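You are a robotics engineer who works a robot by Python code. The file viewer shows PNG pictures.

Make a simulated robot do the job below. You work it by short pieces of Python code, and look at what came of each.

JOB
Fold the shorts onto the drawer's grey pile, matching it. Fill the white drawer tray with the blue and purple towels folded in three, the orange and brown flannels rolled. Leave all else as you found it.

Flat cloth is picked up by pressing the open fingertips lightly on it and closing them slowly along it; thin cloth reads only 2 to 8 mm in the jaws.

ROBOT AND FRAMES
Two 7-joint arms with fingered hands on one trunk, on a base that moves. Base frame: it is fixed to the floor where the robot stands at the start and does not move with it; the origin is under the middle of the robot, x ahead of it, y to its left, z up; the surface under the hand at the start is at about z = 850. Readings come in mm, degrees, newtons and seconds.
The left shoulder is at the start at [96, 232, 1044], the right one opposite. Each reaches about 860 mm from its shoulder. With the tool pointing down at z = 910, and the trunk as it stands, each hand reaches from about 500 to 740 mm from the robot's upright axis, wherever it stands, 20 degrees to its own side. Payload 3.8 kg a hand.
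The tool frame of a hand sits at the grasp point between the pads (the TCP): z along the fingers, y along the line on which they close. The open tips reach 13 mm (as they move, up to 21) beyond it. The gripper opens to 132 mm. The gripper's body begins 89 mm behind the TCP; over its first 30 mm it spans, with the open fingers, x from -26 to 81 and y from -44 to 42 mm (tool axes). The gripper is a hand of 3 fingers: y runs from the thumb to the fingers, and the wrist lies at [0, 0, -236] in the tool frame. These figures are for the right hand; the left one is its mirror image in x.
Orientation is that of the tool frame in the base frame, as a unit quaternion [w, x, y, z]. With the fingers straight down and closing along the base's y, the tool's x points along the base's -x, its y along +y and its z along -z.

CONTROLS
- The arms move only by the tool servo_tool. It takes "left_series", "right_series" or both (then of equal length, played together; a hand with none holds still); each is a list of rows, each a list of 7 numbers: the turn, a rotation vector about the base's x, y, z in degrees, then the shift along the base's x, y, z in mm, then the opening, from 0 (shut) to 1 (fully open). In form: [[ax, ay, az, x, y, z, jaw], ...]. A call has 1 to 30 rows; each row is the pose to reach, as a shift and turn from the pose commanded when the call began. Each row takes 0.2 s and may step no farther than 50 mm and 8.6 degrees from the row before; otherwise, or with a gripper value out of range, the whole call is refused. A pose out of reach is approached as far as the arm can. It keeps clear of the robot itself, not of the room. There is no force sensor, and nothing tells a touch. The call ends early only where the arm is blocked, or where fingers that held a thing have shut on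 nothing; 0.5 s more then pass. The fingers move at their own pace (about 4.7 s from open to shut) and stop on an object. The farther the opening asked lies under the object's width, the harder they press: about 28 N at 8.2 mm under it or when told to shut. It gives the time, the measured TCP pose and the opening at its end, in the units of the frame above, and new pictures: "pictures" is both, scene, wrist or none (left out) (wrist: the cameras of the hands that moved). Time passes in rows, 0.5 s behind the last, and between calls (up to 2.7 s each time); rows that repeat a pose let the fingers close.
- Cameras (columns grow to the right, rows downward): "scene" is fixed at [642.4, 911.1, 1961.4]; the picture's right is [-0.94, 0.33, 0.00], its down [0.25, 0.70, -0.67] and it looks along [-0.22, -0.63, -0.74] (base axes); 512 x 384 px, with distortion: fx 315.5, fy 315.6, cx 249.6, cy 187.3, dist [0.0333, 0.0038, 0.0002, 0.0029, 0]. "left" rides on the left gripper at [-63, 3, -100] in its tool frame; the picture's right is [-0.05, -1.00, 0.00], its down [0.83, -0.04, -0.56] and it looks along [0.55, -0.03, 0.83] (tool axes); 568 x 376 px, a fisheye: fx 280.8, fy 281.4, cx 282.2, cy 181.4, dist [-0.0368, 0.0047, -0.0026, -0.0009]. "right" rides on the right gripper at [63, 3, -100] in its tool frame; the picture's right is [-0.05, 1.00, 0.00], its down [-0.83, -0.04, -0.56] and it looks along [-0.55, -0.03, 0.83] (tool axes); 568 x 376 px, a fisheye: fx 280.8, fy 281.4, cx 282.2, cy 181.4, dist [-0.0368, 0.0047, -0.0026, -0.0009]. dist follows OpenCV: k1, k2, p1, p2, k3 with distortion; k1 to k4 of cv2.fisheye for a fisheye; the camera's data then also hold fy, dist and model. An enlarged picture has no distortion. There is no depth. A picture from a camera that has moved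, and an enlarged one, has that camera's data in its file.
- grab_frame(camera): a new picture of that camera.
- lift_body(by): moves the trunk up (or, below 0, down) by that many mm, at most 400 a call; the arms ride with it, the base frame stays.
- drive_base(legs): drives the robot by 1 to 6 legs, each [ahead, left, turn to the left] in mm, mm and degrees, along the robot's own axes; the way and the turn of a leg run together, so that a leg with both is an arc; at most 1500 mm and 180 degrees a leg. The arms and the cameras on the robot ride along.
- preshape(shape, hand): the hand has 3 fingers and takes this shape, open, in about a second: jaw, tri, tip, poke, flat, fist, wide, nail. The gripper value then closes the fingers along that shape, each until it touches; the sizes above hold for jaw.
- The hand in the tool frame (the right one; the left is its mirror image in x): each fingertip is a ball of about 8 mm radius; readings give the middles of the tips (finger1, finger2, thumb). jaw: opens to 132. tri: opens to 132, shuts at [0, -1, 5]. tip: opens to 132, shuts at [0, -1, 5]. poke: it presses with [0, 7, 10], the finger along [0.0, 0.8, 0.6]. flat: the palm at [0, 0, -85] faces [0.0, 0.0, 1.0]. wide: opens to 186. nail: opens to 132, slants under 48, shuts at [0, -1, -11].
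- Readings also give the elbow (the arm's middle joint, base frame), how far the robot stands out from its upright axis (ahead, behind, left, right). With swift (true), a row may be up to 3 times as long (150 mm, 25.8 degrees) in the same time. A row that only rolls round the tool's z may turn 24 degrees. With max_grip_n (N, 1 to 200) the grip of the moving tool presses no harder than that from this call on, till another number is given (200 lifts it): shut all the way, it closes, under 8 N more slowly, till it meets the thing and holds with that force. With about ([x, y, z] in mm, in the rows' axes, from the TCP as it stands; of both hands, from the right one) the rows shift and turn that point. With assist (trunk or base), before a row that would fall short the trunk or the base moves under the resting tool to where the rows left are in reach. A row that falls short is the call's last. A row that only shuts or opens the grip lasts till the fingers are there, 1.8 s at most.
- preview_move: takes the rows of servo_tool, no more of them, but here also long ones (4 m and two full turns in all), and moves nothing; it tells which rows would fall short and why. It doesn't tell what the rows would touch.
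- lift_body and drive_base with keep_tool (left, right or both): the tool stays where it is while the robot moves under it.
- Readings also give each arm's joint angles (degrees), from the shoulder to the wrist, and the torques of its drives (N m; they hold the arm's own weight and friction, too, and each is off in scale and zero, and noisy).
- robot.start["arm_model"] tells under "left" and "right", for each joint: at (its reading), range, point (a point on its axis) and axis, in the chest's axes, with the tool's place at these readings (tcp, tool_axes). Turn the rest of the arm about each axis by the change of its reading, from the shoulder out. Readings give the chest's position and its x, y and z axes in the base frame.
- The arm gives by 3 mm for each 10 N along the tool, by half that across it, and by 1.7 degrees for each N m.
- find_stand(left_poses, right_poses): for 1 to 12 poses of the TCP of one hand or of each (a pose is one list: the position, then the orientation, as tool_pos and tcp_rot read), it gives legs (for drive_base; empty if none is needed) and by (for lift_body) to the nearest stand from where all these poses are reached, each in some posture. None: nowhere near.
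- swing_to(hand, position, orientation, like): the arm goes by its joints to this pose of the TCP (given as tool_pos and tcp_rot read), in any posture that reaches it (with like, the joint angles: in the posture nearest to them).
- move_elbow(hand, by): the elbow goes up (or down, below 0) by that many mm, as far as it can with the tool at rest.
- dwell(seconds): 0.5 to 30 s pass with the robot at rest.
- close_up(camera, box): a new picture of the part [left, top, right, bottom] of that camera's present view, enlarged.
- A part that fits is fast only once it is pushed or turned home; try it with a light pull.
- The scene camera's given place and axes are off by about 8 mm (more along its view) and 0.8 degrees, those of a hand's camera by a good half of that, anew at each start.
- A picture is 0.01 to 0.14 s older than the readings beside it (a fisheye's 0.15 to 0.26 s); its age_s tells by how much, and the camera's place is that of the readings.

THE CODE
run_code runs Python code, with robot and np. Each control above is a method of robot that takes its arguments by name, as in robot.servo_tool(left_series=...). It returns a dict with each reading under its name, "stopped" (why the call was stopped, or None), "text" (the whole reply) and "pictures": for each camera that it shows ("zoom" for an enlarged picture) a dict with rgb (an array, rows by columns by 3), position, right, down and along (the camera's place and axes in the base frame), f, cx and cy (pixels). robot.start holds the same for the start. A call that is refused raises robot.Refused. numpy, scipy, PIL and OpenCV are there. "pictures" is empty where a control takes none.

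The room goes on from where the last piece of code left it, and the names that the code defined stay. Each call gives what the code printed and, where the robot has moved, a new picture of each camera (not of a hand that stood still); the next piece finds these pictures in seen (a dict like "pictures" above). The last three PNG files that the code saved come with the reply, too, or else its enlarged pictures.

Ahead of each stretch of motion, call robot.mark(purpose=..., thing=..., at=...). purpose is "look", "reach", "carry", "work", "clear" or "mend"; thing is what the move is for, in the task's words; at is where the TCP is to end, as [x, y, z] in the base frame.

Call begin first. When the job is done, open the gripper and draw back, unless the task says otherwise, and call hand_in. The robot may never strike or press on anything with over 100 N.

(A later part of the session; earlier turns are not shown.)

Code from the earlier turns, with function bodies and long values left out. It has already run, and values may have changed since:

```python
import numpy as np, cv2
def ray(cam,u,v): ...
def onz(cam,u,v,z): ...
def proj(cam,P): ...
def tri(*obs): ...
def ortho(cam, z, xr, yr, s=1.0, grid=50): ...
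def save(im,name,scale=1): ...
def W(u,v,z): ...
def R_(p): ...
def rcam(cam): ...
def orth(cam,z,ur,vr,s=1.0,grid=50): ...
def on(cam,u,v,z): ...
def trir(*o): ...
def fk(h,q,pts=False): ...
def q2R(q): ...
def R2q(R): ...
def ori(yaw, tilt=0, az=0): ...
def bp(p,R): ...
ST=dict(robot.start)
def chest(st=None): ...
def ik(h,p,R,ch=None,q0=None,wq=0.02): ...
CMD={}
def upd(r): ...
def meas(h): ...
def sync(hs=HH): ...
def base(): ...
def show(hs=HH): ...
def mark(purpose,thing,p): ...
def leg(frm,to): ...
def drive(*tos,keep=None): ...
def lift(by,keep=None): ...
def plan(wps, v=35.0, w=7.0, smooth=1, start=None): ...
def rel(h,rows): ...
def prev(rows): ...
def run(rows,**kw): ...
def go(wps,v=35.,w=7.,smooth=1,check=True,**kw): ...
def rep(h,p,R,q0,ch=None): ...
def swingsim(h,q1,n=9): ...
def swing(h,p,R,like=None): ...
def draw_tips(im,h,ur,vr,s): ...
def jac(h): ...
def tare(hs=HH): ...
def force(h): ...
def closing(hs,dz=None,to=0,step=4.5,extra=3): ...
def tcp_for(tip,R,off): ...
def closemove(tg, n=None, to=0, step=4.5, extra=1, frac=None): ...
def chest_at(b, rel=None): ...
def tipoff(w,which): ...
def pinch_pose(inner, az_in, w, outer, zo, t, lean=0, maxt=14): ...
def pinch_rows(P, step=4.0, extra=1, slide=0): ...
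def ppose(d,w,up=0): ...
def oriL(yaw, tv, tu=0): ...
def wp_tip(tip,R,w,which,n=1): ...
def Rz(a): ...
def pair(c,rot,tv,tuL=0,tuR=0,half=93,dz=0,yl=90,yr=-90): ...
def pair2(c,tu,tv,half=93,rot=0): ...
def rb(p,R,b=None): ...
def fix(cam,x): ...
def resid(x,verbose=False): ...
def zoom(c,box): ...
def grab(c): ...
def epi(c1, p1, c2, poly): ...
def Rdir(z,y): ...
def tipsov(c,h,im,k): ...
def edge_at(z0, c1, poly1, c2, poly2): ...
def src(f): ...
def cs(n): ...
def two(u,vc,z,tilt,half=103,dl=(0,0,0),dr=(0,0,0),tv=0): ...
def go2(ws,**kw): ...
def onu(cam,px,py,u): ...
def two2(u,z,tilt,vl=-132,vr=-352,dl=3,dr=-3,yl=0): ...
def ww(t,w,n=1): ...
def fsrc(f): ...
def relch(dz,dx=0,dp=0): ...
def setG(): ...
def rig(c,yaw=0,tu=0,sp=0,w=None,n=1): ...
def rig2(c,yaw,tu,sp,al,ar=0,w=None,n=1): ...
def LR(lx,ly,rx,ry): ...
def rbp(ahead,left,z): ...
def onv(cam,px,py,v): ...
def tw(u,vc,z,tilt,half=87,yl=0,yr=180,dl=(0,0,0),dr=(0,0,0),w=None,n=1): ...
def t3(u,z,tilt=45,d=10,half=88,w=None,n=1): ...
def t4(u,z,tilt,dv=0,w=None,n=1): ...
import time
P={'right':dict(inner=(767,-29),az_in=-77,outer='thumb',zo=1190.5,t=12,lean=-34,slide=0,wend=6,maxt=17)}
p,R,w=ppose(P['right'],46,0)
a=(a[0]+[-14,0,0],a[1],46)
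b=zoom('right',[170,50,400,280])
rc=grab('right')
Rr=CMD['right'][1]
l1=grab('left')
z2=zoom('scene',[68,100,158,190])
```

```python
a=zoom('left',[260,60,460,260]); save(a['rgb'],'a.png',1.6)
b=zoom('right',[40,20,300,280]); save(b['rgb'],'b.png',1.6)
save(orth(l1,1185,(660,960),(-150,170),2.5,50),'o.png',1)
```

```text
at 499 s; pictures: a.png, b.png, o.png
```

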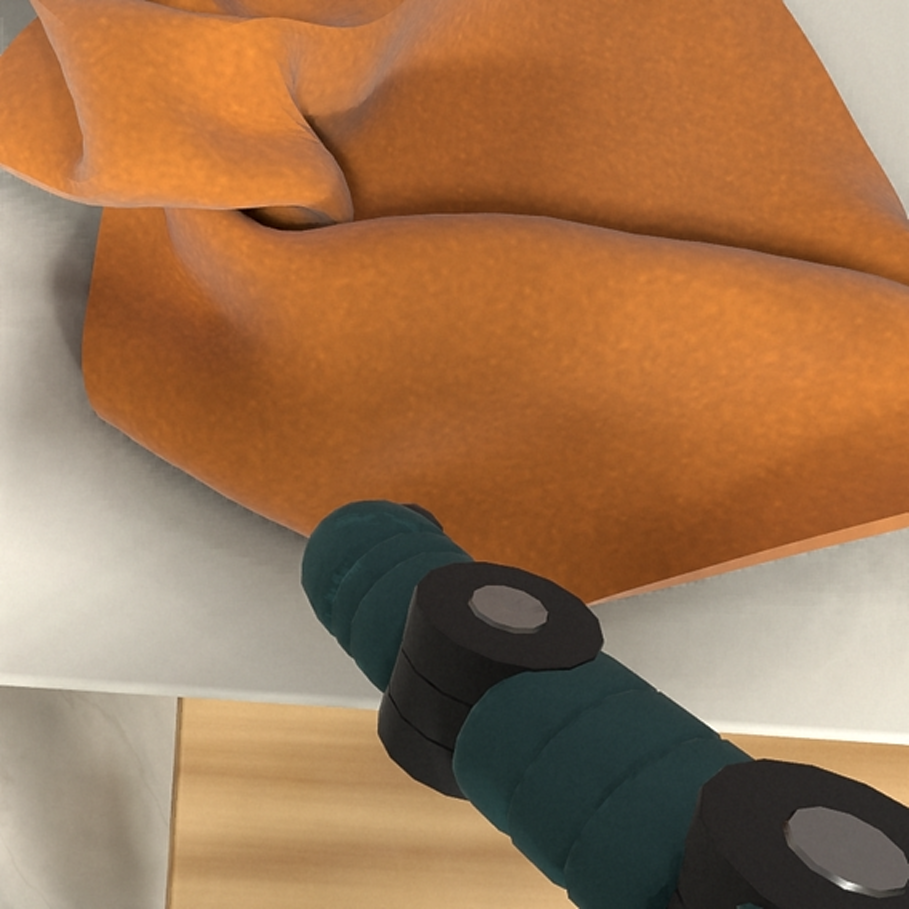

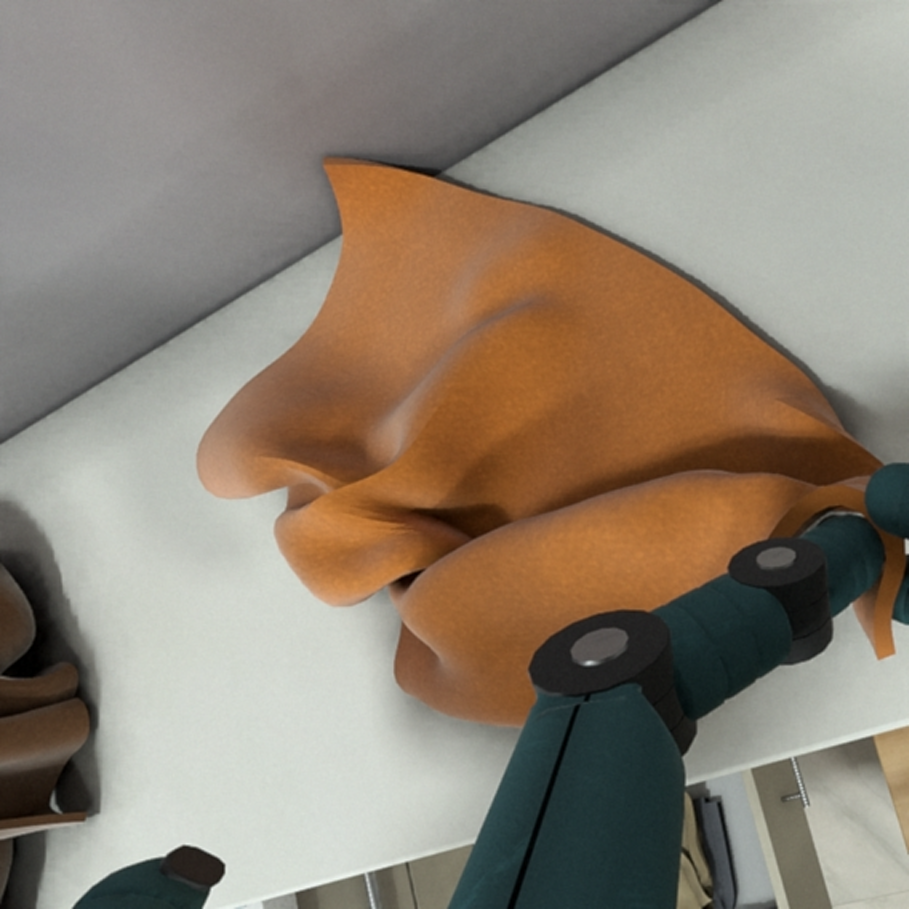

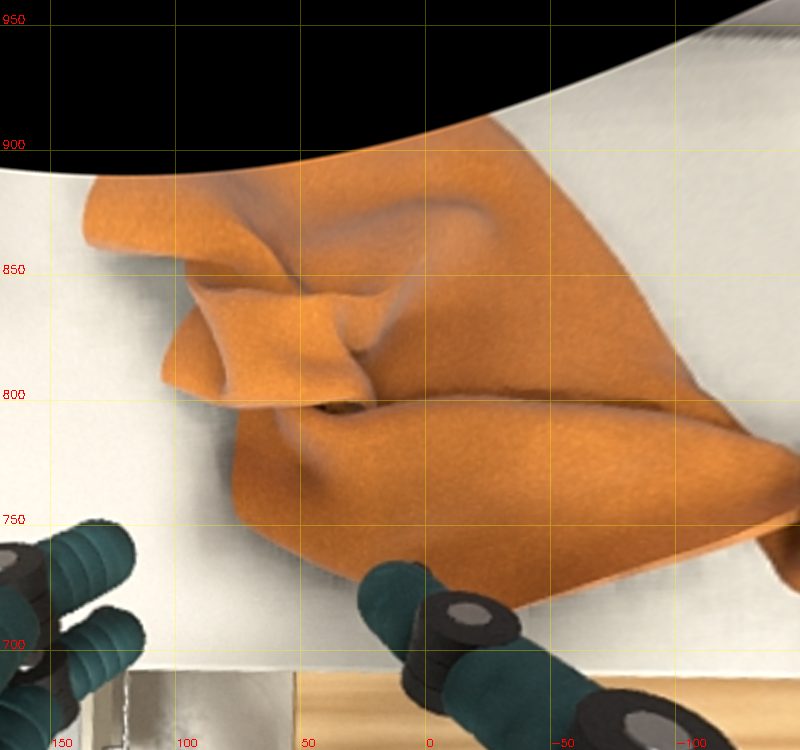

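```python
mark('carry','orange flannel',(555,20,1330))
r=go({'right':[((700,-120,1300),oriL(-100,0,38),None),((620,-70,1345),oriL(-90,0,42),None),((545,10,1340),oriL(-90,0,44),None)],
      'left':[((655,130,1280),oriL(90,0,40),50),((570,220,1260),oriL(90,0,40),50),((480,290,1200),oriL(90,0,38),50)]},v=28)
upd(robot.dwell(seconds=0.8))
show()
z2=zoom('scene',[130,100,240,210]); save(z2['rgb'],'a.png',1.8)
```

```text
13 rows: every row is in reach
left tcp [ 477.   290.5 1203.2] cmd [ 480.  290. 1200.] z [ 0.62 -0.   -0.78] y [ 0.  1. -0.] w 49.5 elbow [ 154.2  519.5 1311. ] 
   q [87.9, 109.4, -41.8, 136.4, -81.0, 79.8, -33.4] tq [7.36, 2.83, 4.31, -2.91, -0.43, -0.51, -0.06] 
   tips [[-11.9, 33.2, 4.7], [11.9, 32.9, 4.6], [0.2, -34.3, 3.6]]
right tcp [ 543.1   10.5 1344.1] cmd [ 545.   10. 1340.] z [ 0.7   0.   -0.72] y [ 0. -1.  0.] w 1.5 elbow [ 367.6 -275.7 1427.1] 
   q [134.7, 38.8, -66.3, 92.2, -93.1, 101.0, -7.6] tq [15.08, 3.63, 3.93, -3.77, -0.71, -0.16, -0.06] 
   tips [[11.7, 7.1, 3.6], [-12.5, 7.2, 4.8], [0.2, -5.0, 1.5]]
base [103.7 -18.6  -0.2] chest [  89.  -19. 1183.] trunk [-481.0, 1.0] out [460.0, 280.0, 610.0, 320.0] t 503.4
at 503 s; pictures: scene, right, left, a.png
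```

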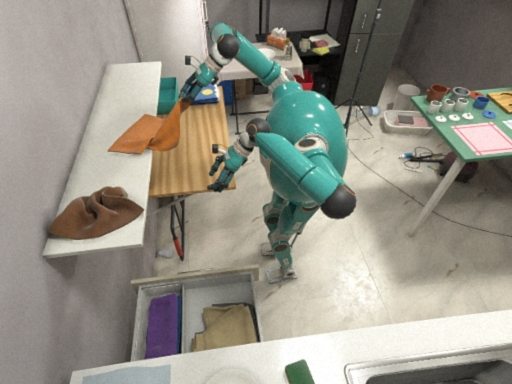

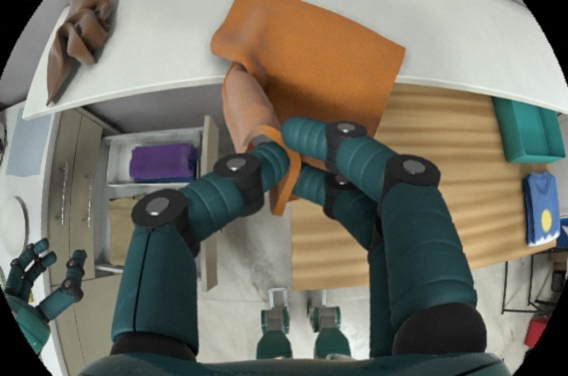

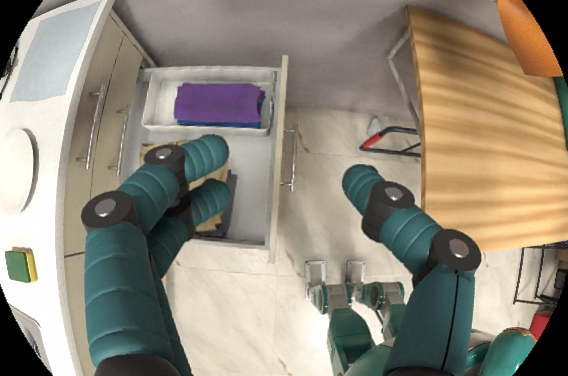

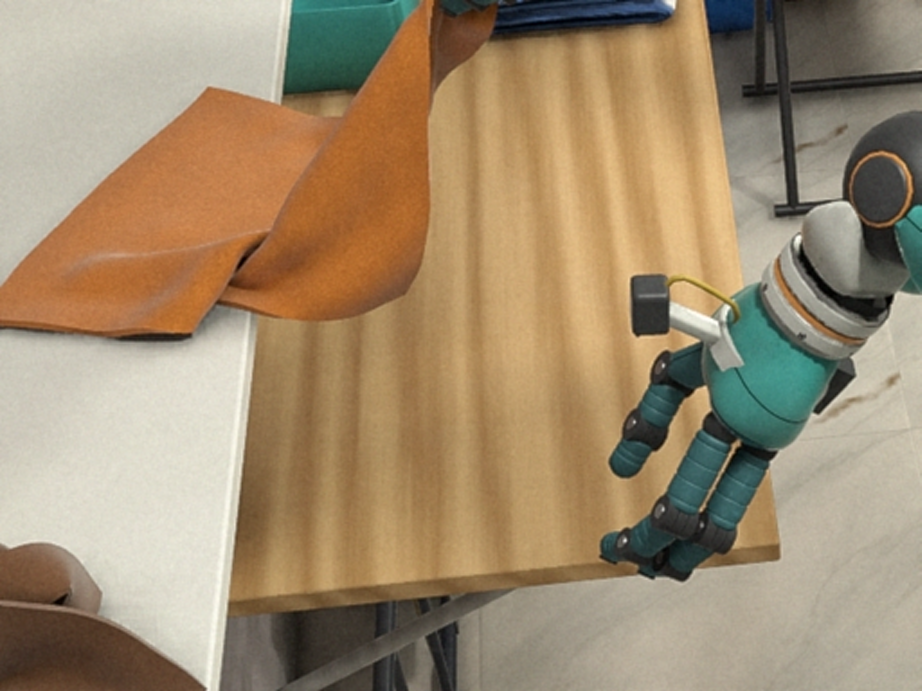

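```python
z3=zoom('scene',[140,92,200,162]); save(z3['rgb'],'a.png',1.7)
a=zoom('left',[440,0,568,128]); save(a['rgb'],'b.png',1.3)
b=zoom('right',[190,0,420,230]); save(b['rgb'],'c.png',1.5)
print(z3['rgb'].shape)
for v_ in (0,30,60,90,120): print(onv(z2,408/1.8,295/1.8,v_).round())
print('C',on(z2,208/1.8,88/1.8,1181).round(),'D',on(z2,-12/1.8,322/1.8,1181).round(),on(z2,192/1.8,337/1.8,1181).round())
```

```text
(384, 512, 3)
[ 611.    0. 1115.]
[ 607.   30. 1140.]
[ 602.   60. 1165.]
[ 598.   90. 1190.]
[ 594.  120. 1215.]
C [ 732. -150. 1181.] D [ 842.   68. 1181.] [ 723.   99. 1181.]
at 503 s; pictures: a.png, b.png, c.png
```

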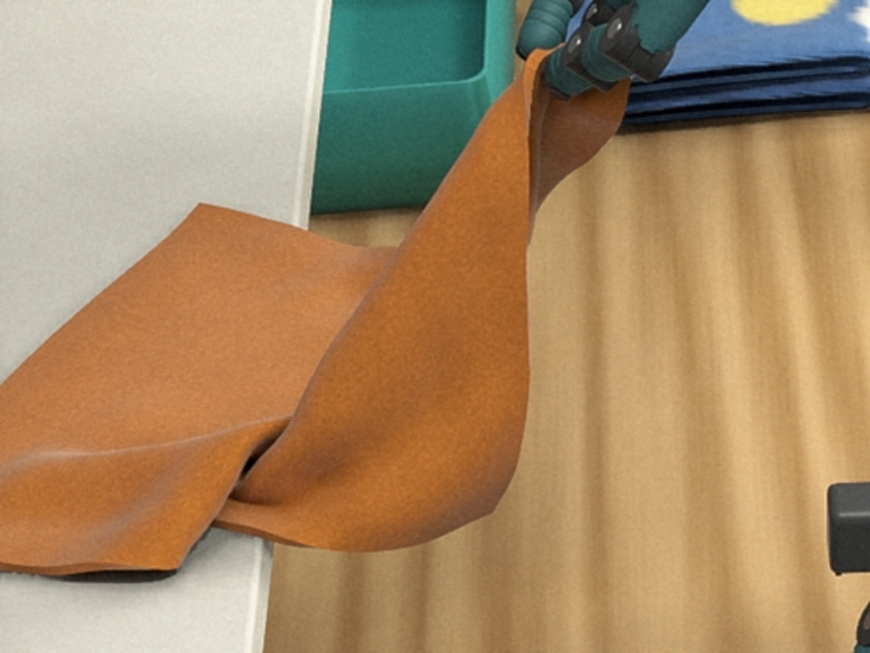

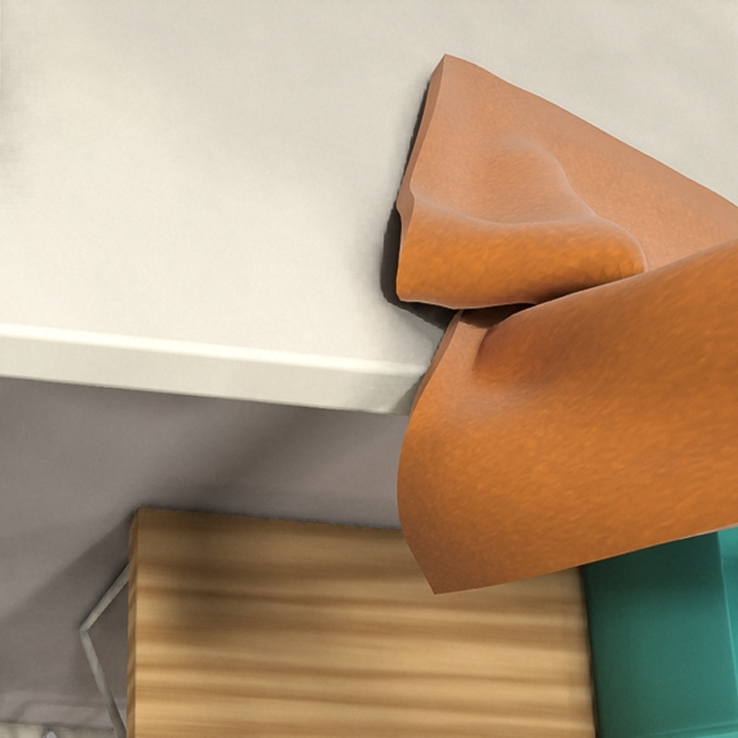

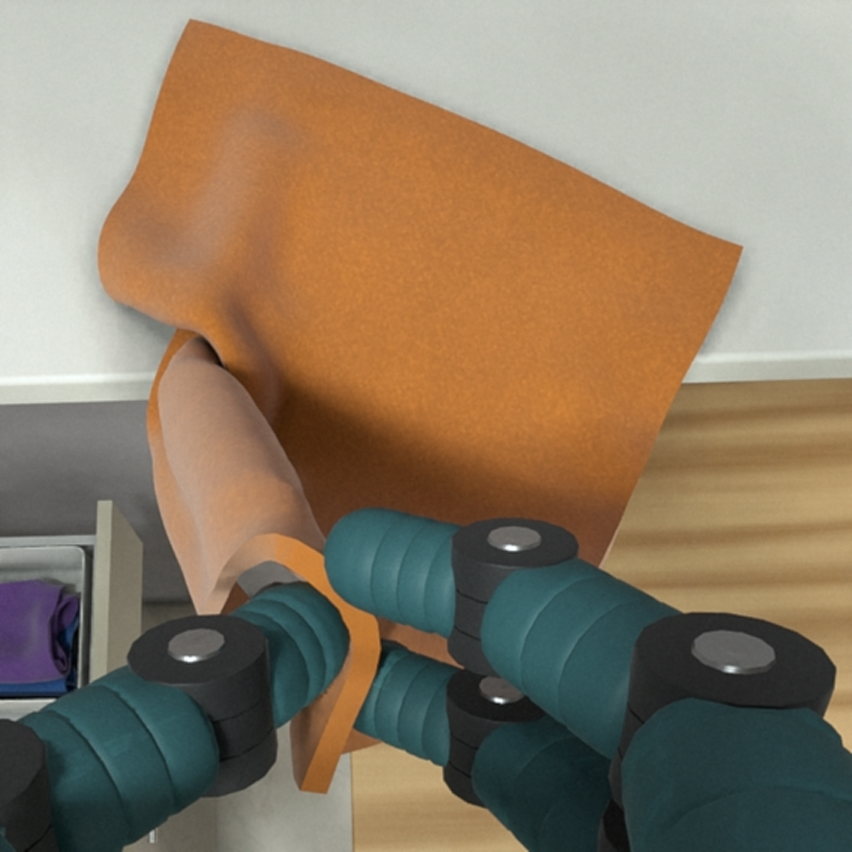

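```python
B=trir((z3,495/1.7,513/1.7),(a,436/1.3,594/1.3));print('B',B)
D=trir((b,191/1.5,19/1.5),(a,446/1.3,54/1.3));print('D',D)
C=trir((b,743/1.5,246/1.5),(z3,199/1.7,203/1.7));print('C',C,np.linalg.norm(C[0]-D[0]))
print(fsrc(epi)); print(fsrc(Rdir))
# points along the A-B edge and along the B-D edge
def best(c1,p1,c2,poly):
    o=[]
    for i in range(len(poly)-1):
        for f in np.linspace(0,1,21):
            q=np.array(poly[i])*(1-f)+np.array(poly[i+1])*f
            P_,res=trir((c1,*p1),(c2,*q));o.append((res.max(),tuple(P_.round())))
    return min(o)
polyAB=np.array([(495,513),(512,478),(522,440),(529,370),(527,270),(526,160),(530,70)])/1.7
for p in [(500,579),(580,563),(660,543),(735,526)]: print(p,best(a,np.array(p)/1.3,z3,polyAB))
polyBD=np.array([(495,513),(450,531),(400,547),(340,551),(280,543),(220,525)])/1.7
for p in [(417,558),(400,520),(398,470),(412,405)]: print(p,best(a,np.array(p)/1.3,z3,polyBD))
```

```text
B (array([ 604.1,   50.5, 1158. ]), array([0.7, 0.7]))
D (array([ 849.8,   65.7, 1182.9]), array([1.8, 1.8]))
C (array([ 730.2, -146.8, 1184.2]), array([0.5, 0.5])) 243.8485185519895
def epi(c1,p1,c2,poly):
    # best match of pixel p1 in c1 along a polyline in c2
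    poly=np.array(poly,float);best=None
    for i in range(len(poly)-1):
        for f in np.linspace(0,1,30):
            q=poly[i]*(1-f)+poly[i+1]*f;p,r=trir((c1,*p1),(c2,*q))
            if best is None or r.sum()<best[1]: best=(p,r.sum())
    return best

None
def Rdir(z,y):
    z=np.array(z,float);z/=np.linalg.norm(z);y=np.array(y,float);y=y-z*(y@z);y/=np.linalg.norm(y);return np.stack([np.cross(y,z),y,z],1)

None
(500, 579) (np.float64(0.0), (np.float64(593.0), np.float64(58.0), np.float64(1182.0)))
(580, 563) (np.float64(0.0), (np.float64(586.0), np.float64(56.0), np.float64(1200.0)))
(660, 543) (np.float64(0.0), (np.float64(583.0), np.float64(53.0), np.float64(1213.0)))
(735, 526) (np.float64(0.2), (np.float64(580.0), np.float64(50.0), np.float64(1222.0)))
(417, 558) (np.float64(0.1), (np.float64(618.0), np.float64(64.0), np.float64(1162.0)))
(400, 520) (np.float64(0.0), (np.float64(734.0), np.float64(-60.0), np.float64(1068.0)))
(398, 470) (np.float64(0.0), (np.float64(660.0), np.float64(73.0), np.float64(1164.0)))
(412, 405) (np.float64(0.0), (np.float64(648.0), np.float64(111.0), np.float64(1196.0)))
at 503 s; pictures: none, as the robot has not moved
```

```python
Rl=Rdir((0.95,0.20,-0.22),(-0.3,0.92,-0.2))
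q0=np.array(ST['left_joint angles'])
Rm=Rdir((0.82,0.05,-0.55),(-0.1,1,-0.1))
q=rep('left',np.array([505,160,1198.]),Rm,q0)
q=rep('left',np.array([556,52,1192.]),Rl,q)
q=rep('left',np.array([604,61,1184.]),Rl,q)
rows=plan({'left':[((505,160,1198),Rm,44),((552,54,1193),Rl,44)]},28)
prev(rows)
```

```text
left [ 505.  160. 1198.] [  91.   65.  -38.  142. -111.  113.    5.] 18.1 elbow [ 372.  424. 1261.] wrist [ 328.  142. 1349.]
left [ 556.   52. 1192.] [ 124.   42.  -92.  135. -134.  113.   49.] 0.0 elbow [ 406.  266. 1368.] wrist [ 330.    5. 1244.]
left [ 604.   61. 1184.] [ 122.   45.  -96.  129. -140.  105.   44.] 0.0 elbow [ 408.  285. 1358.] wrist [ 378.   13. 1236.]
10 rows: left hand would fall short: row 3, 4, 5, 6, 7, 8, 9, 10 (row 3: joint 4, 6 at its end (1 is at the shoulder); short by 6.0 mm and 1.0 degrees; another posture of the arm reaches the last pose; with assist the robot looks for a place from which the rows are in reach)
at 503 s; pictures: scene
```

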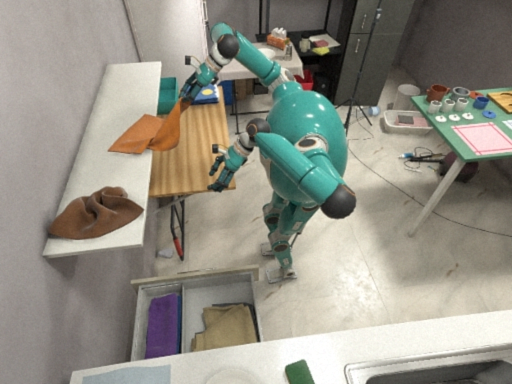

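```python
for z_ in [(0.95,0.05,-0.25),(0.95,-0.1,-0.25),(0.97,0.05,-0.1)]:
    Rl=Rdir(z_,(-0.15,0.95,-0.2)); Rm=Rdir((0.85,-0.12,-0.5),(0,1,-0.1))
    rows=plan({'left':[((545,180,1198),Rm,44),((556,58,1193),Rl,44),((602,60,1184),Rl,44)]},28)
    print(z_);prev(rows)
    q=rep('left',np.array([556,58,1193.]),Rl,q0)
```

```text
(0.95, 0.05, -0.25)
12 rows: left hand would fall short: row 6, 7, 8, 9, 10 (row 6: joint 4, 6 at its end (1 is at the shoulder); short by 24.0 mm and 4.0 degrees; another posture of the arm reaches the last pose; with assist the robot looks for a place from which the rows are in reach)
left [ 556.   58. 1193.] [ 106.   49.  -75.  141. -145.  113.   30.] 0.0 elbow [ 421.  327. 1295.] wrist [ 328.   46. 1253.]
(0.95, -0.1, -0.25)
12 rows: left hand would fall short: row 6, 7, 8, 9, 10, 11 (row 6: joint 4, 6 at its end (1 is at the shoulder); short by 24.0 mm and 4.0 degrees; another posture of the arm reaches the last pose; with assist the robot looks for a place from which the rows are in reach)
left [ 556.   58. 1193.] [  80.   43.  -47.  142. -159.  113.    2.] 9.3 elbow [ 428.  343. 1163.] wrist [ 336.   75. 1259.]
(0.97, 0.05, -0.1)
12 rows: left hand would fall short: row 6, 7, 8, 9, 10, 11, 12 (row 6: joint 4, 6 at its end (1 is at the shoulder); short by 24.0 mm and 6.0 degrees; another posture of the arm reaches the last pose; with assist the robot looks for a place from which the rows are in reach)
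left [ 556.   58. 1193.] [ 149.   37. -123.  142. -139.   93.   71.] 0.8 elbow [ 332.  216. 1463.] wrist [ 322.   45. 1217.]
at 503 s; pictures: scene
```

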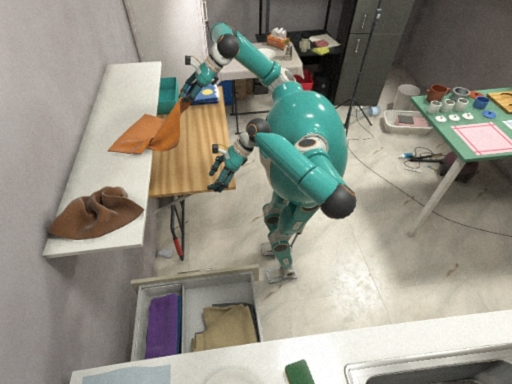

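```python
mark('reach','orange flannel',(556,54,1193))
drive((-15,-45,0),keep='both')
Rl=Rdir((0.95,0.12,-0.24),(-0.25,0.94,-0.2)); Rm=Rdir((0.83,0.03,-0.53),(-0.1,1,-0.1))
r=go({'left':[((520,165,1198),Rm,44),((554,55,1193),Rl,44)]},v=28)
show()
l2=grab('left'); save(l2['rgb'],'l.png',1.8)
z4=zoom('scene',[140,92,220,172]); save(z4['rgb'],'a.png',1.7)
```

```text
10 rows: every row is in reach
left tcp [ 555.3   54.7 1192.9] cmd [ 554.   55. 1193.] z [ 0.96  0.12 -0.24] y [-0.17  0.96 -0.22] w 44.0 elbow [ 303.3  324.  1240.8] 
   q [94.7, 49.6, -69.2, 120.5, -157.5, 98.0, 14.3] tq [17.02, 4.95, 5.38, -0.25, -0.82, -0.27, -0.12] 
   tips [[-11.3, 30.5, 5.5], [12.9, 29.4, 5.0], [-0.1, -30.9, 3.9]]
right tcp [ 543.4   11.6 1343.7] cmd [ 542.7   11.4 1344.3] z [ 0.7   0.   -0.72] y [ 0. -1.  0.] w 1.5 elbow [ 268.8 -243.1 1402.1] 
   q [131.6, 27.9, -71.4, 63.7, -100.3, 91.6, -26.1] tq [18.21, 4.68, 3.81, -2.76, -0.66, -0.46, -0.06] 
   tips [[11.7, 7.1, 3.6], [-12.8, 7.6, 4.2], [0.2, -5.0, 1.5]]
base [ -9.5 -44.5   0. ] chest [ -30.  -46. 1184.] trunk [-482.0, -1.0] out [590.0, 280.0, 430.0, 300.0] t 509.9
at 510 s; pictures: scene, left, l.png, a.png
```

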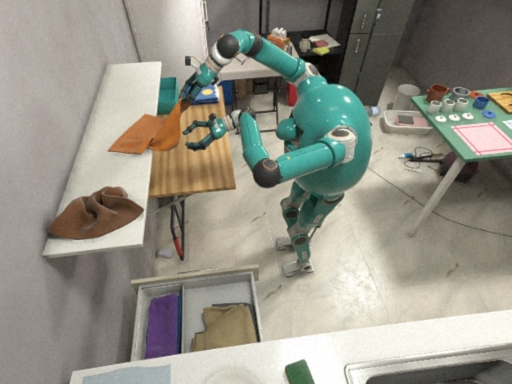

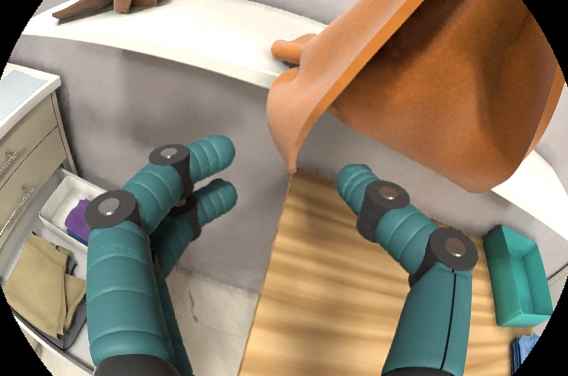

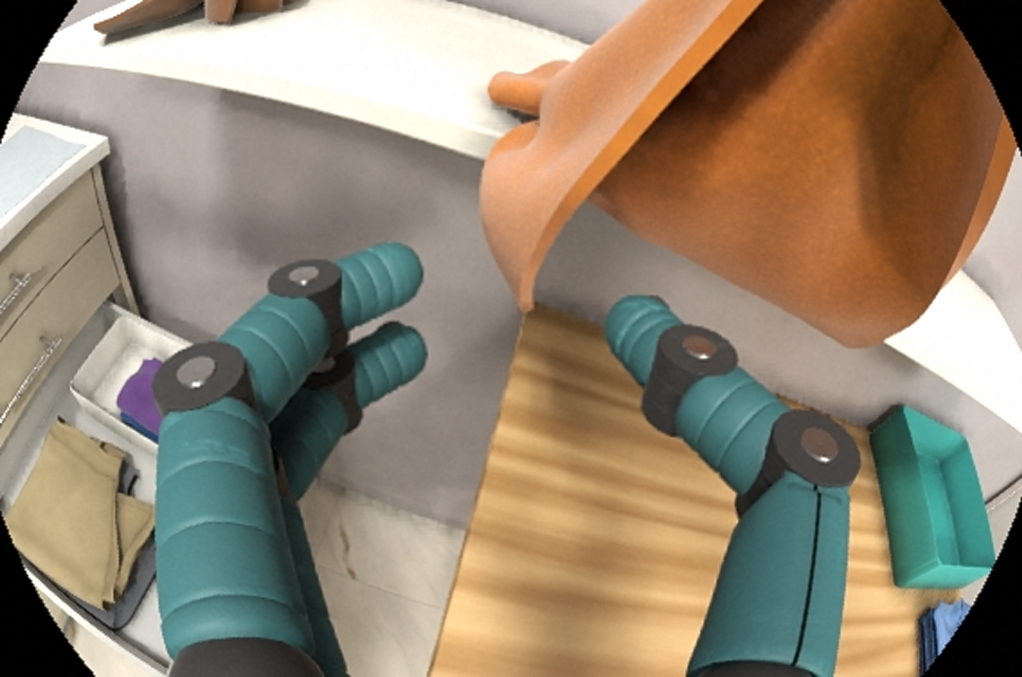

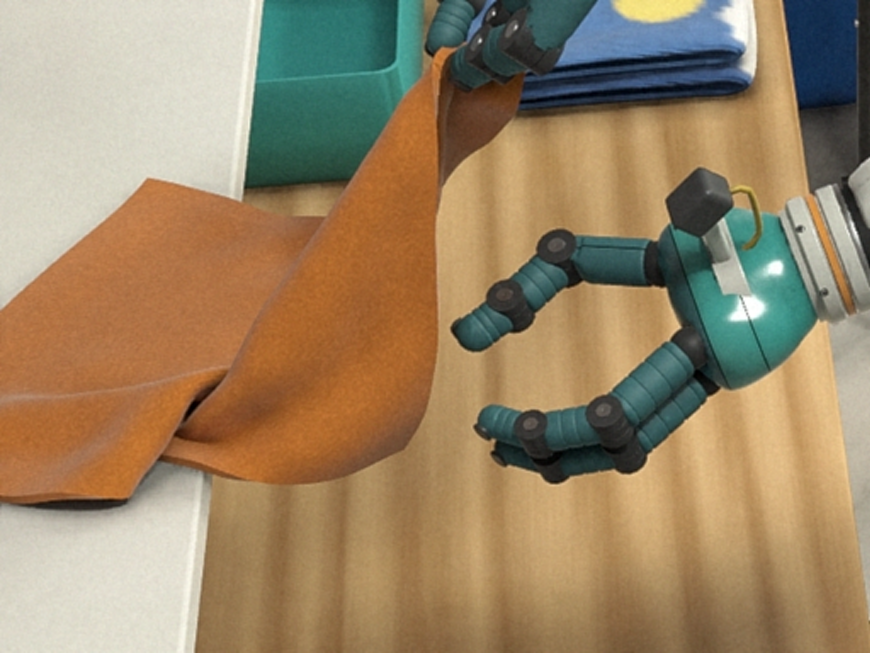

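```python
print('B',trir((l2,527/1.8,310/1.8),(a,436/1.3,594/1.3)), trir((l2,527/1.8,310/1.8),(z4,406/1.7,449/1.7)))
poly=np.array([(527,310),(531,275),(545,240),(575,197),(620,148),(690,70),(750,5)])/1.8
for p in [(470,586),(500,579),(540,571),(580,563),(660,543),(735,526)]: print(p,best(a,np.array(p)/1.3,l2,poly))
poly2=np.array([(522,305),(505,275),(487,235),(480,195),(488,160),(510,130)])/1.8
for p in [(417,558),(400,520),(398,470)]: print(p,best(a,np.array(p)/1.3,l2,poly2))
```

```text
B (array([ 604.9,   47.6, 1156.3]), array([0.7, 0.7])) (array([ 604.9,   47.7, 1155.1]), array([0.3, 0.3]))
(470, 586) (np.float64(0.1), (np.float64(600.0), np.float64(50.0), np.float64(1170.0)))
(500, 579) (np.float64(0.0), (np.float64(596.0), np.float64(52.0), np.float64(1179.0)))
(540, 571) (np.float64(0.0), (np.float64(592.0), np.float64(53.0), np.float64(1189.0)))
(580, 563) (np.float64(0.0), (np.float64(588.0), np.float64(53.0), np.float64(1198.0)))
(660, 543) (np.float64(0.1), (np.float64(584.0), np.float64(52.0), np.float64(1212.0)))
(735, 526) (np.float64(0.0), (np.float64(580.0), np.float64(51.0), np.float64(1223.0)))
(417, 558) (np.float64(0.1), (np.float64(618.0), np.float64(63.0), np.float64(1162.0)))
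(400, 520) (np.float64(0.1), (np.float64(635.0), np.float64(73.0), np.float64(1164.0)))
(398, 470) (np.float64(0.0), (np.float64(654.0), np.float64(80.0), np.float64(1168.0)))
at 510 s; pictures: none, as the robot has not moved
```

```python
mark('reach','orange flannel',(604,59,1186))
Rl=Rdir((0.95,0.22,-0.18),(-0.3,0.94,-0.15))
r=go({'left':[((580,55,1189),Rl,38),((604,59,1186),Rl,30,2)]},v=18)
r=run(closemove({'left':(None,None)},step=5),max_grip_n=28)
show(['left'])
l2=grab('left'); save(l2['rgb'],'l.png',1.6)
z4=zoom('scene',[140,92,220,172]); save(z4['rgb'],'a.png',1.5)
```

```text
4 rows: every row is in reach
left tcp [ 604.8   58.3 1185.9] cmd [ 604.   59. 1186.] z [ 0.96  0.22 -0.18] y [-0.25  0.96 -0.16] w 0.0 elbow [ 308.9  293.3 1276.1] 
   q [103.8, 46.1, -84.4, 108.4, -157.8, 93.1, 20.4] tq [18.71, 5.39, 5.35, -0.58, -0.75, -0.11, -0.08] 
   tips [[-11.8, 4.8, 6.2], [11.6, 5.4, 6.4], [0.6, -5.9, 5.1]]
base [ -9.4 -44.5   0. ] chest [ -30.  -46. 1184.] trunk [-482.0, -1.0] out [640.0, 280.0, 400.0, 300.0] t 514.5
at 515 s; pictures: scene, left, l.png, a.png
```

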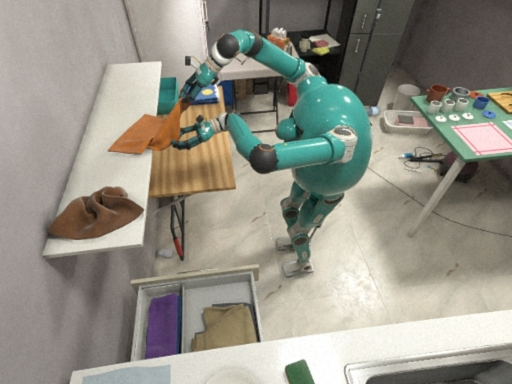

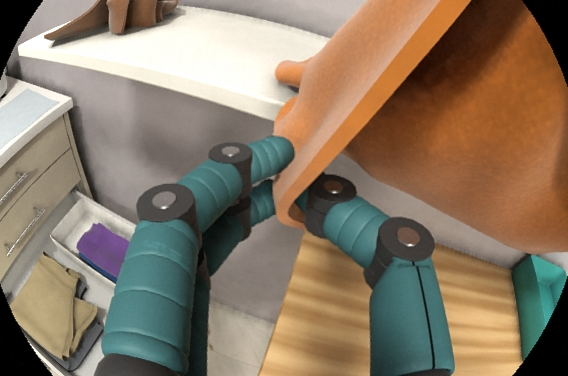

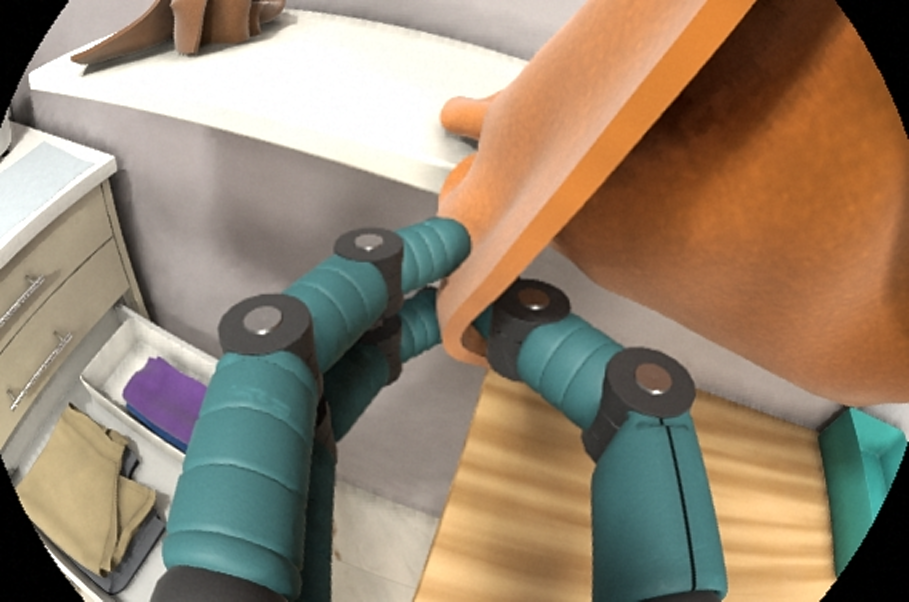

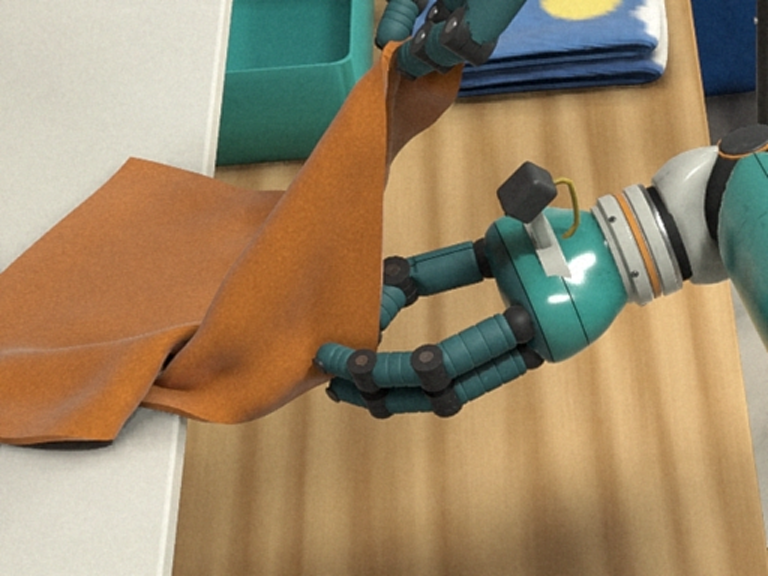

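```python
import cv2
K=np.array([[280.8,0,282.2],[0,281.4,181.4],[0,0,1]]);Dd=np.array([-0.0368,0.0047,-0.0026,-0.0009])
def toolpt(px,py,x):
    n=cv2.fisheye.undistortPoints(np.array([[[px,py]]],float),K,Dd)[0,0]
    d=n[0]*np.array([-0.05,1,0])+n[1]*np.array([-0.83,-0.04,-0.56])+np.array([-0.55,-0.03,0.83])
    o=np.array([63,3,-100.]);return o+d*(x-o[0])/d[0]
for w,pts in {2:[(237,163),(158,206),(346,129),(412,166)],32:[(196,165),(125,214),(381,129),(441,170)],50:[(180,167),(112,219),(401,131),(459,173)],59:[(170,169),(104,222),(410,131),(465,175)]}.items():
    print(w,[toolpt(*p,x)[1:].round() for p,x in zip(pts,(9,11,21,22))])
print('tips',toolpt(273,160,0),toolpt(297,134,12),toolpt(212,160,0),toolpt(355,131,12))
print('base',toolpt(150,350,8),toolpt(440,320,20))
z=zoom('scene',[180,108,230,158]); save(z['rgb'],'a.png',1.8)
```

```text
2 [array([-18.,  -4.]), array([-41., -33.]), array([25., -2.]), array([ 40., -33.])]
32 [array([-36.,  -4.]), array([-53., -37.]), array([40., -2.]), array([ 49., -35.])]
50 [array([-43.,  -4.]), array([-57., -40.]), array([48., -4.]), array([ 56., -38.])]
59 [array([-47.,  -6.]), array([-60., -42.]), array([52., -4.]), array([ 57., -39.])]
tips [ 0.         -4.76624981 13.34248768] [12.          6.73792691 14.77240209] [  0.         -34.79430648  16.51605515] [12.         33.75381637 16.46147323]
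base [  8.         -28.70038439 -81.2932063 ] [ 20.          28.73532    -81.49651861]
at 518 s; pictures: a.png
```

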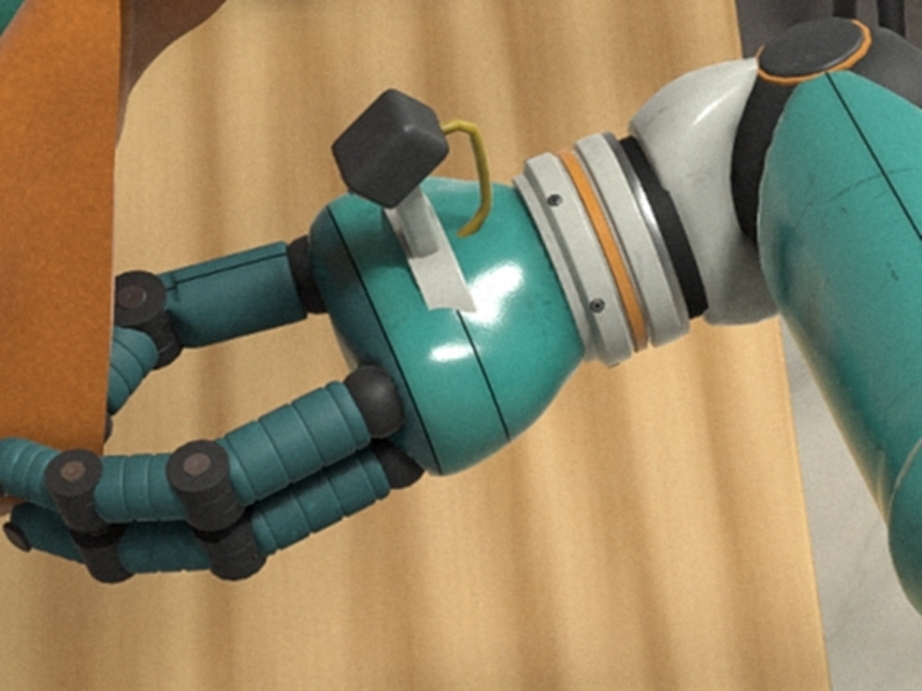

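```python
def digits(w):
    # returns joints (tool y,z) of one digit: base,pip,dip,tip
    tip=np.array([8.5+w/2,4.5]);ph=np.radians(np.interp(w,[0,50,90,132],[49,42,25,-8]))
    dip=tip-21*np.array([-np.sin(ph),np.cos(ph)]);b0=np.array([28,-88.]);l1,l2=52,34.5
    d=dip-b0;D=min(np.linalg.norm(d),l1+l2-0.01);a=np.arccos((l1*l1+D*D-l2*l2)/(2*l1*D));th=np.arctan2(d[0],d[1])+a
    return np.array([b0,b0+l1*np.array([np.sin(th),np.cos(th)]),dip,tip])
def handpts(x,z,tau,w):
    # 2D: x forward, z up; tau>0 points forward. returns back digit joints, front digit joints
    t=np.radians(tau);ez=np.array([np.sin(t),-np.cos(t)]);ey=np.array([np.cos(t),np.sin(t)]);J=digits(w);o=np.array([x,z])
    return o-J[:,:1]*ey+J[:,1:]*ez,o+J[:,:1]*ey+J[:,1:]*ez
def fromtip(tip,tau,w,which):
    t=np.radians(tau);ez=np.array([np.sin(t),-np.cos(t)]);ey=np.array([np.cos(t),np.sin(t)]);s=-1 if which=='B' else 1
    o=np.array(tip,float)-s*(8.5+w/2)*ey-4.5*ez;return [o[0],o[1],tau,w]
def fromtips(Bt,Ft):
    Bt=np.array(Bt,float);Ft=np.array(Ft,float);d=Ft-Bt;return fromtip(Bt,np.degrees(np.arctan2(d[1],d[0])),np.linalg.norm(d)-17,'B')
class Sim:
    def __init__(s,pars,L=310,N=28):
        s.p=np.array(pars,float);s.B=len(pars);s.N=N;s.ds=L/(N-1);s.r=2.0
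        s.X=np.zeros((s.B,N,2));s.X[:,:,0]=np.arange(N)*s.ds;s.X[:,:,1]=2;s.V=s.X*0
        s.ft=np.zeros((s.B,N));s.fs=np.zeros((s.B,N,N-1));s.fd=np.zeros((s.B,2*N-1,6));s.h=None
    def copy(s):
        import copy;return copy.deepcopy(s)
    def run(s,h1,T,hold=False,dt=3e-4,dz=None):
        h0=np.array(s.h if s.h is not None else h1,float);h1=np.array(h1,float);n=int(T/dt);B,N,ds=s.B,s.N,s.ds
        m=ds;g=9810;kb=(g*s.p[:,0]**3/ds)[:,None];ks=m*1.5e6;kc=m*6e5;mt,mc,mf=s.p[:,1],s.p[:,2],s.p[:,3];off=np.zeros((B,1,2));off[:,0,1]=s.p[:,4];off[:,0,0]=s.p[:,5]
        X,V=s.X,s.V;rad=np.array([10,9,8,10,9,8.]);cd=m*250;I,Jx=np.meshgrid(np.arange(N),np.arange(N-1),indexing='ij');far=(I<Jx-1)|(I>Jx+2)
        ch=20
        for it in range(n):
            if it%ch==0:
                def HP(f):
                    h=h0+(h1-h0)*min(1,f);a,b=handpts(*h);return np.r_[a[:3],b[:3]],np.r_[a[1:],b[1:]],h
                A0,E0,hh=HP(it/n);A1,E1,_=HP((it+ch)/n);vA=(A1-A0)/(ch*dt);vE=(E1-E0)/(ch*dt)
                M=(X[:,1:]+X[:,:-1])/2;pb,pi,pj=np.nonzero((np.linalg.norm(X[:,:,None]-M[:,None],axis=3)<ds/2+8)&far)
                keep=np.zeros_like(s.fs);keep[pb,pi,pj]=s.fs[pb,pi,pj];s.fs=keep
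                Pp=np.zeros((B,2*N-1,2));Pp[:,::2]=X;Pp[:,1::2]=M;Pp=Pp-off;e=E0-A0
                tt=np.clip(((Pp[:,:,None]-A0)*e).sum(3)/(e*e).sum(1),0,1);db,di,dj=np.nonzero(np.linalg.norm(Pp[:,:,None]-A0-tt[...,None]*e,axis=3)<17)
                keep=np.zeros_like(s.fd);keep[db,di,dj]=s.fd[db,di,dj];s.fd=keep;i0=di//2;i1=(di+1)//2
            k=(it%ch)*dt;A=A0+vA*k;E=E0+vE*k
            F=-m*12*V;F[:,:,1]-=m*g
            d=X[:,1:]-X[:,:-1];l=np.sqrt((d*d).sum(2));t=d/l[...,None];dv=V[:,1:]-V[:,:-1]
            f=(ks*(l-ds)+m*150*(dv*t).sum(2))[...,None]*t
            nr=np.stack([-t[...,1],t[...,0]],2);th=np.arctan2(t[:,:-1,0]*t[:,1:,1]-t[:,:-1,1]*t[:,1:,0],(t[:,:-1]*t[:,1:]).sum(2))
            om=(dv*nr).sum(2)/l;Mo=np.zeros((B,N));Mo[:,1:-1]=kb*(th+0.002*(om[:,1:]-om[:,:-1]))
            f=f+((Mo[:,:-1]-Mo[:,1:])/l)[...,None]*nr
            F[:,:-1]+=f;F[:,1:]-=f
            pen=s.r-X[:,:,1];Nn=np.where(pen>0,np.maximum(0,kc*pen-cd*V[:,:,1]),0);lim=mt[:,None]*Nn
            s.ft=np.clip(s.ft-kc*V[:,:,0]*dt,-lim,lim);F[:,:,1]+=Nn;F[:,:,0]+=np.clip(s.ft-cd*V[:,:,0],-lim,lim)
            if len(pb):
                a=X[pb,pj];e=d[pb,pj];q=X[pb,pi]-a;u0=(q*e).sum(1)/(e*e).sum(1);u=np.clip(u0,0,1);r_=q-u[:,None]*e;D=np.sqrt((r_*r_).sum(1))+1e-9;nn=r_/D[:,None];tn=np.stack([-nn[:,1],nn[:,0]],1)
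                vr=V[pb,pi]-V[pb,pj]-u[:,None]*dv[pb,pj];pen=2*s.r-D;Nn=np.where(pen>0,np.maximum(0,kc*pen-cd*0.5*(vr*nn).sum(1)),0)*0.7;lim=mc[pb]*Nn;vt=(vr*tn).sum(1)
                fs=np.clip(s.fs[pb,pi,pj]-0.5*kc*vt*dt,-lim,lim);s.fs[pb,pi,pj]=fs;ff=Nn[:,None]*nn+np.clip(fs-cd*0.3*vt,-lim,lim)[:,None]*tn
                np.add.at(F,(pb,pi),ff);np.add.at(F,(pb,pj),-ff*(1-u)[:,None]);np.add.at(F,(pb,pj+1),-ff*u[:,None])
            if len(db):
                Pq=(X[db,i0]+X[db,i1])/2-off[db,0];e=(E-A)[dj];q=Pq-A[dj];u=np.clip((q*e).sum(1)/(e*e).sum(1),0,1);r_=q-u[:,None]*e;D=np.sqrt((r_*r_).sum(1))+1e-9;nn=r_/D[:,None];tn=np.stack([-nn[:,1],nn[:,0]],1)
                e_=E-A;w_=(e_[:,0]*(vE-vA)[:,1]-e_[:,1]*(vE-vA)[:,0])/(e_*e_).sum(1)
                vr=(V[db,i0]+V[db,i1])/2-vA[dj]-u[:,None]*(vE-vA)[dj]-(w_[dj]*D)[:,None]*tn;pen=rad[dj]+s.r-D
                Nn=np.where(pen>0,np.maximum(0,kc*np.minimum(pen,1.5)-cd*0.5*(vr*nn).sum(1)),0)*0.5;lim=mf[db]*Nn;vt=(vr*tn).sum(1)
                fs=np.clip(s.fd[db,di,dj]-0.5*kc*vt*dt,-lim,lim);s.fd[db,di,dj]=fs;ff=(Nn[:,None]*nn+np.clip(fs-cd*0.3*vt,-lim,lim)[:,None]*tn)/2
                np.add.at(F,(db,i0),ff);np.add.at(F,(db,i1),ff)
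            if hold:
                tq=np.radians(hh[2]);ez=np.array([np.sin(tq),-np.cos(tq)]);o=(E[2]+E[5])/2
                for i in (0,1): F[:,i]+=m*2e5*(o+off[:,0]+ez*(i-1)*ds-X[:,i])-m*300*V[:,i]
            V+=F*(dt/m);X+=V*dt
        s.h=h1;return s
    def turn(s):
        d=s.X[:,1:]-s.X[:,:-1];a=np.unwrap(np.arctan2(d[...,1],d[...,0]),axis=1);return np.degrees(a[:,-1]-a[:,0]).round()
def drawsims(snaps,x0=-40,x1=260,H=95,sc=0.95,name='sim.png'):
    rows=[]
    for sn in snaps:
        row=[]
        for b in range(sn.B):
            im=np.full((int(H*sc),int((x1-x0)*sc),3),255,np.uint8);T=lambda p:(int((p[0]-x0)*sc*16),int((H-4-p[1])*sc*16))
            cv2.line(im,T((x0,0)),T((x1,0)),(120,120,120),1,cv2.LINE_AA,4)
            for Jn,c in zip(handpts(*sn.h),((0,150,150),(90,90,220))):
                Jn=Jn+[sn.p[b,5],sn.p[b,4]]
                for i in range(3): cv2.line(im,T(Jn[i]),T(Jn[i+1]),c,int([20,18,16][i]*sc),cv2.LINE_AA,4)
            for i in range(sn.N-1): cv2.line(im,T(sn.X[b,i]),T(sn.X[b,i+1]),(230,110,20),max(1,int(2.2*sc)),cv2.LINE_AA,4)
            cv2.circle(im,T(sn.X[b,0]),int(2.5*sc*16),(0,0,0),-1,cv2.LINE_AA,4)
            cv2.putText(im,'%d'%sn.turn()[b],(2,12),0,0.4,(0,0,0));im[:,-1]=0;row.append(im)
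        rows.append(np.hstack(row))
    save(np.vstack(rows),name,1)
PARS=[(15,.5,.5,1,0,0),(18,.4,.4,1,0,0),(18,.5,.9,1,0,0),(22,.5,.5,1,0,0),(18,.8,.8,1.2,0,0)]
t0=time.time()
S=Sim(PARS);snaps=[]
S.h=np.array(fromtips((2,10),(23,10)))
S.X[:,0]=[12.5,10+S.ds];S.X[:,1]=[12.5,10];S.X[:,2:,0]+=-S.ds+9
for h,T in [((35,45,0,4),.3),((90,75,0,4),.4),((150,60,0,4),.4),((185,24,-10,4),.4)]:
    S.run(h,T,hold=True);snaps.append(S.copy())
for h,T in [((195,24,-5,26),.3),((215,70,0,50),.3),((215,90,0,50),.5)]:
    S.run(h,T);snaps.append(S.copy())
print(time.time()-t0);drawsims(snaps);Sfold=S.copy()
```

```text
2.325176477432251
at 518 s; pictures: sim.png
```

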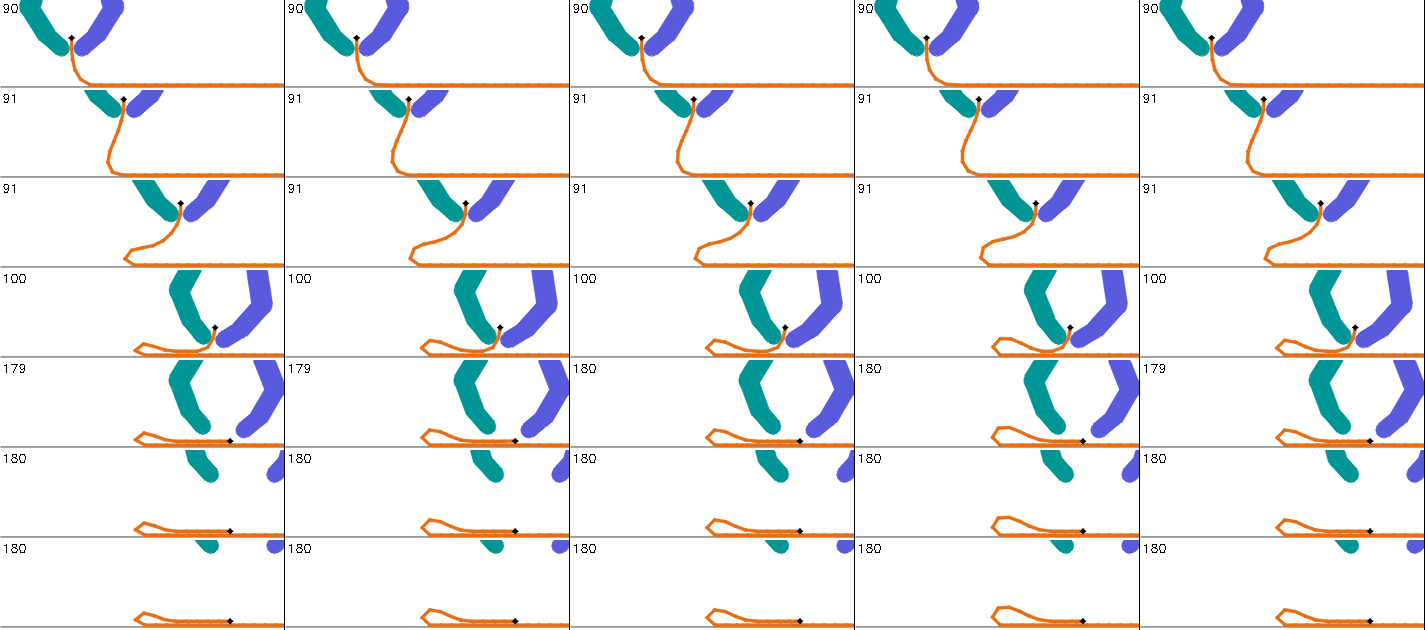

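```python
def mkfold(pars,xe,N=28,L=310):
    S=Sim(pars,L,N);S.h=np.array(fromtips((2,10),(23,10)))
    S.X[:,0]=[12.5,10+S.ds];S.X[:,1]=[12.5,10];S.X[:,2:,0]+=-S.ds+9
    for h,T in [((30,40,0,4),.3),((xe*.5,60,0,4),.3),((xe*.8,48,0,4),.3),((xe-14,24,-10,4),.4)]: S.run(h,T,hold=True)
    for h,T in [((xe-8,24,-5,26),.3),((xe,70,0,50),.3),((xe,90,0,50),.4)]: S.run(h,T)
    return S
PARS=[(17,.5,.5,1,0,0),(20,.35,.35,1,0,0),(20,.5,.9,1,0,0),(23,.5,.5,1,0,0),(20,.8,.8,1.2,0,0)]
sn=[mkfold(PARS,xe) for xe in (110,125,140)]
drawsims(sn)
for s_ in sn: print(s_.X[:,0,0].round(),s_.X[:,:,0].min(1).round(),s_.X[:,:,1].max(1).round(),s_.X[:,-1,0].round())
S1=sn[2]
```

```text
[105. 103. 105. 101. 104.] [56. 57. 57. 57. 57.] [17. 21. 20. 23. 21.] [307. 307. 308. 308. 308.]
[118. 121. 122. 117. 122.] [63. 67. 67. 66. 67.] [16. 21. 21. 24. 21.] [307. 307. 308. 308. 308.]
[135. 135. 135. 135. 136.] [70. 71. 71. 73. 72.] [17. 19. 19. 23. 19.] [307. 307. 308. 308. 308.]
at 518 s; pictures: sim.png
```

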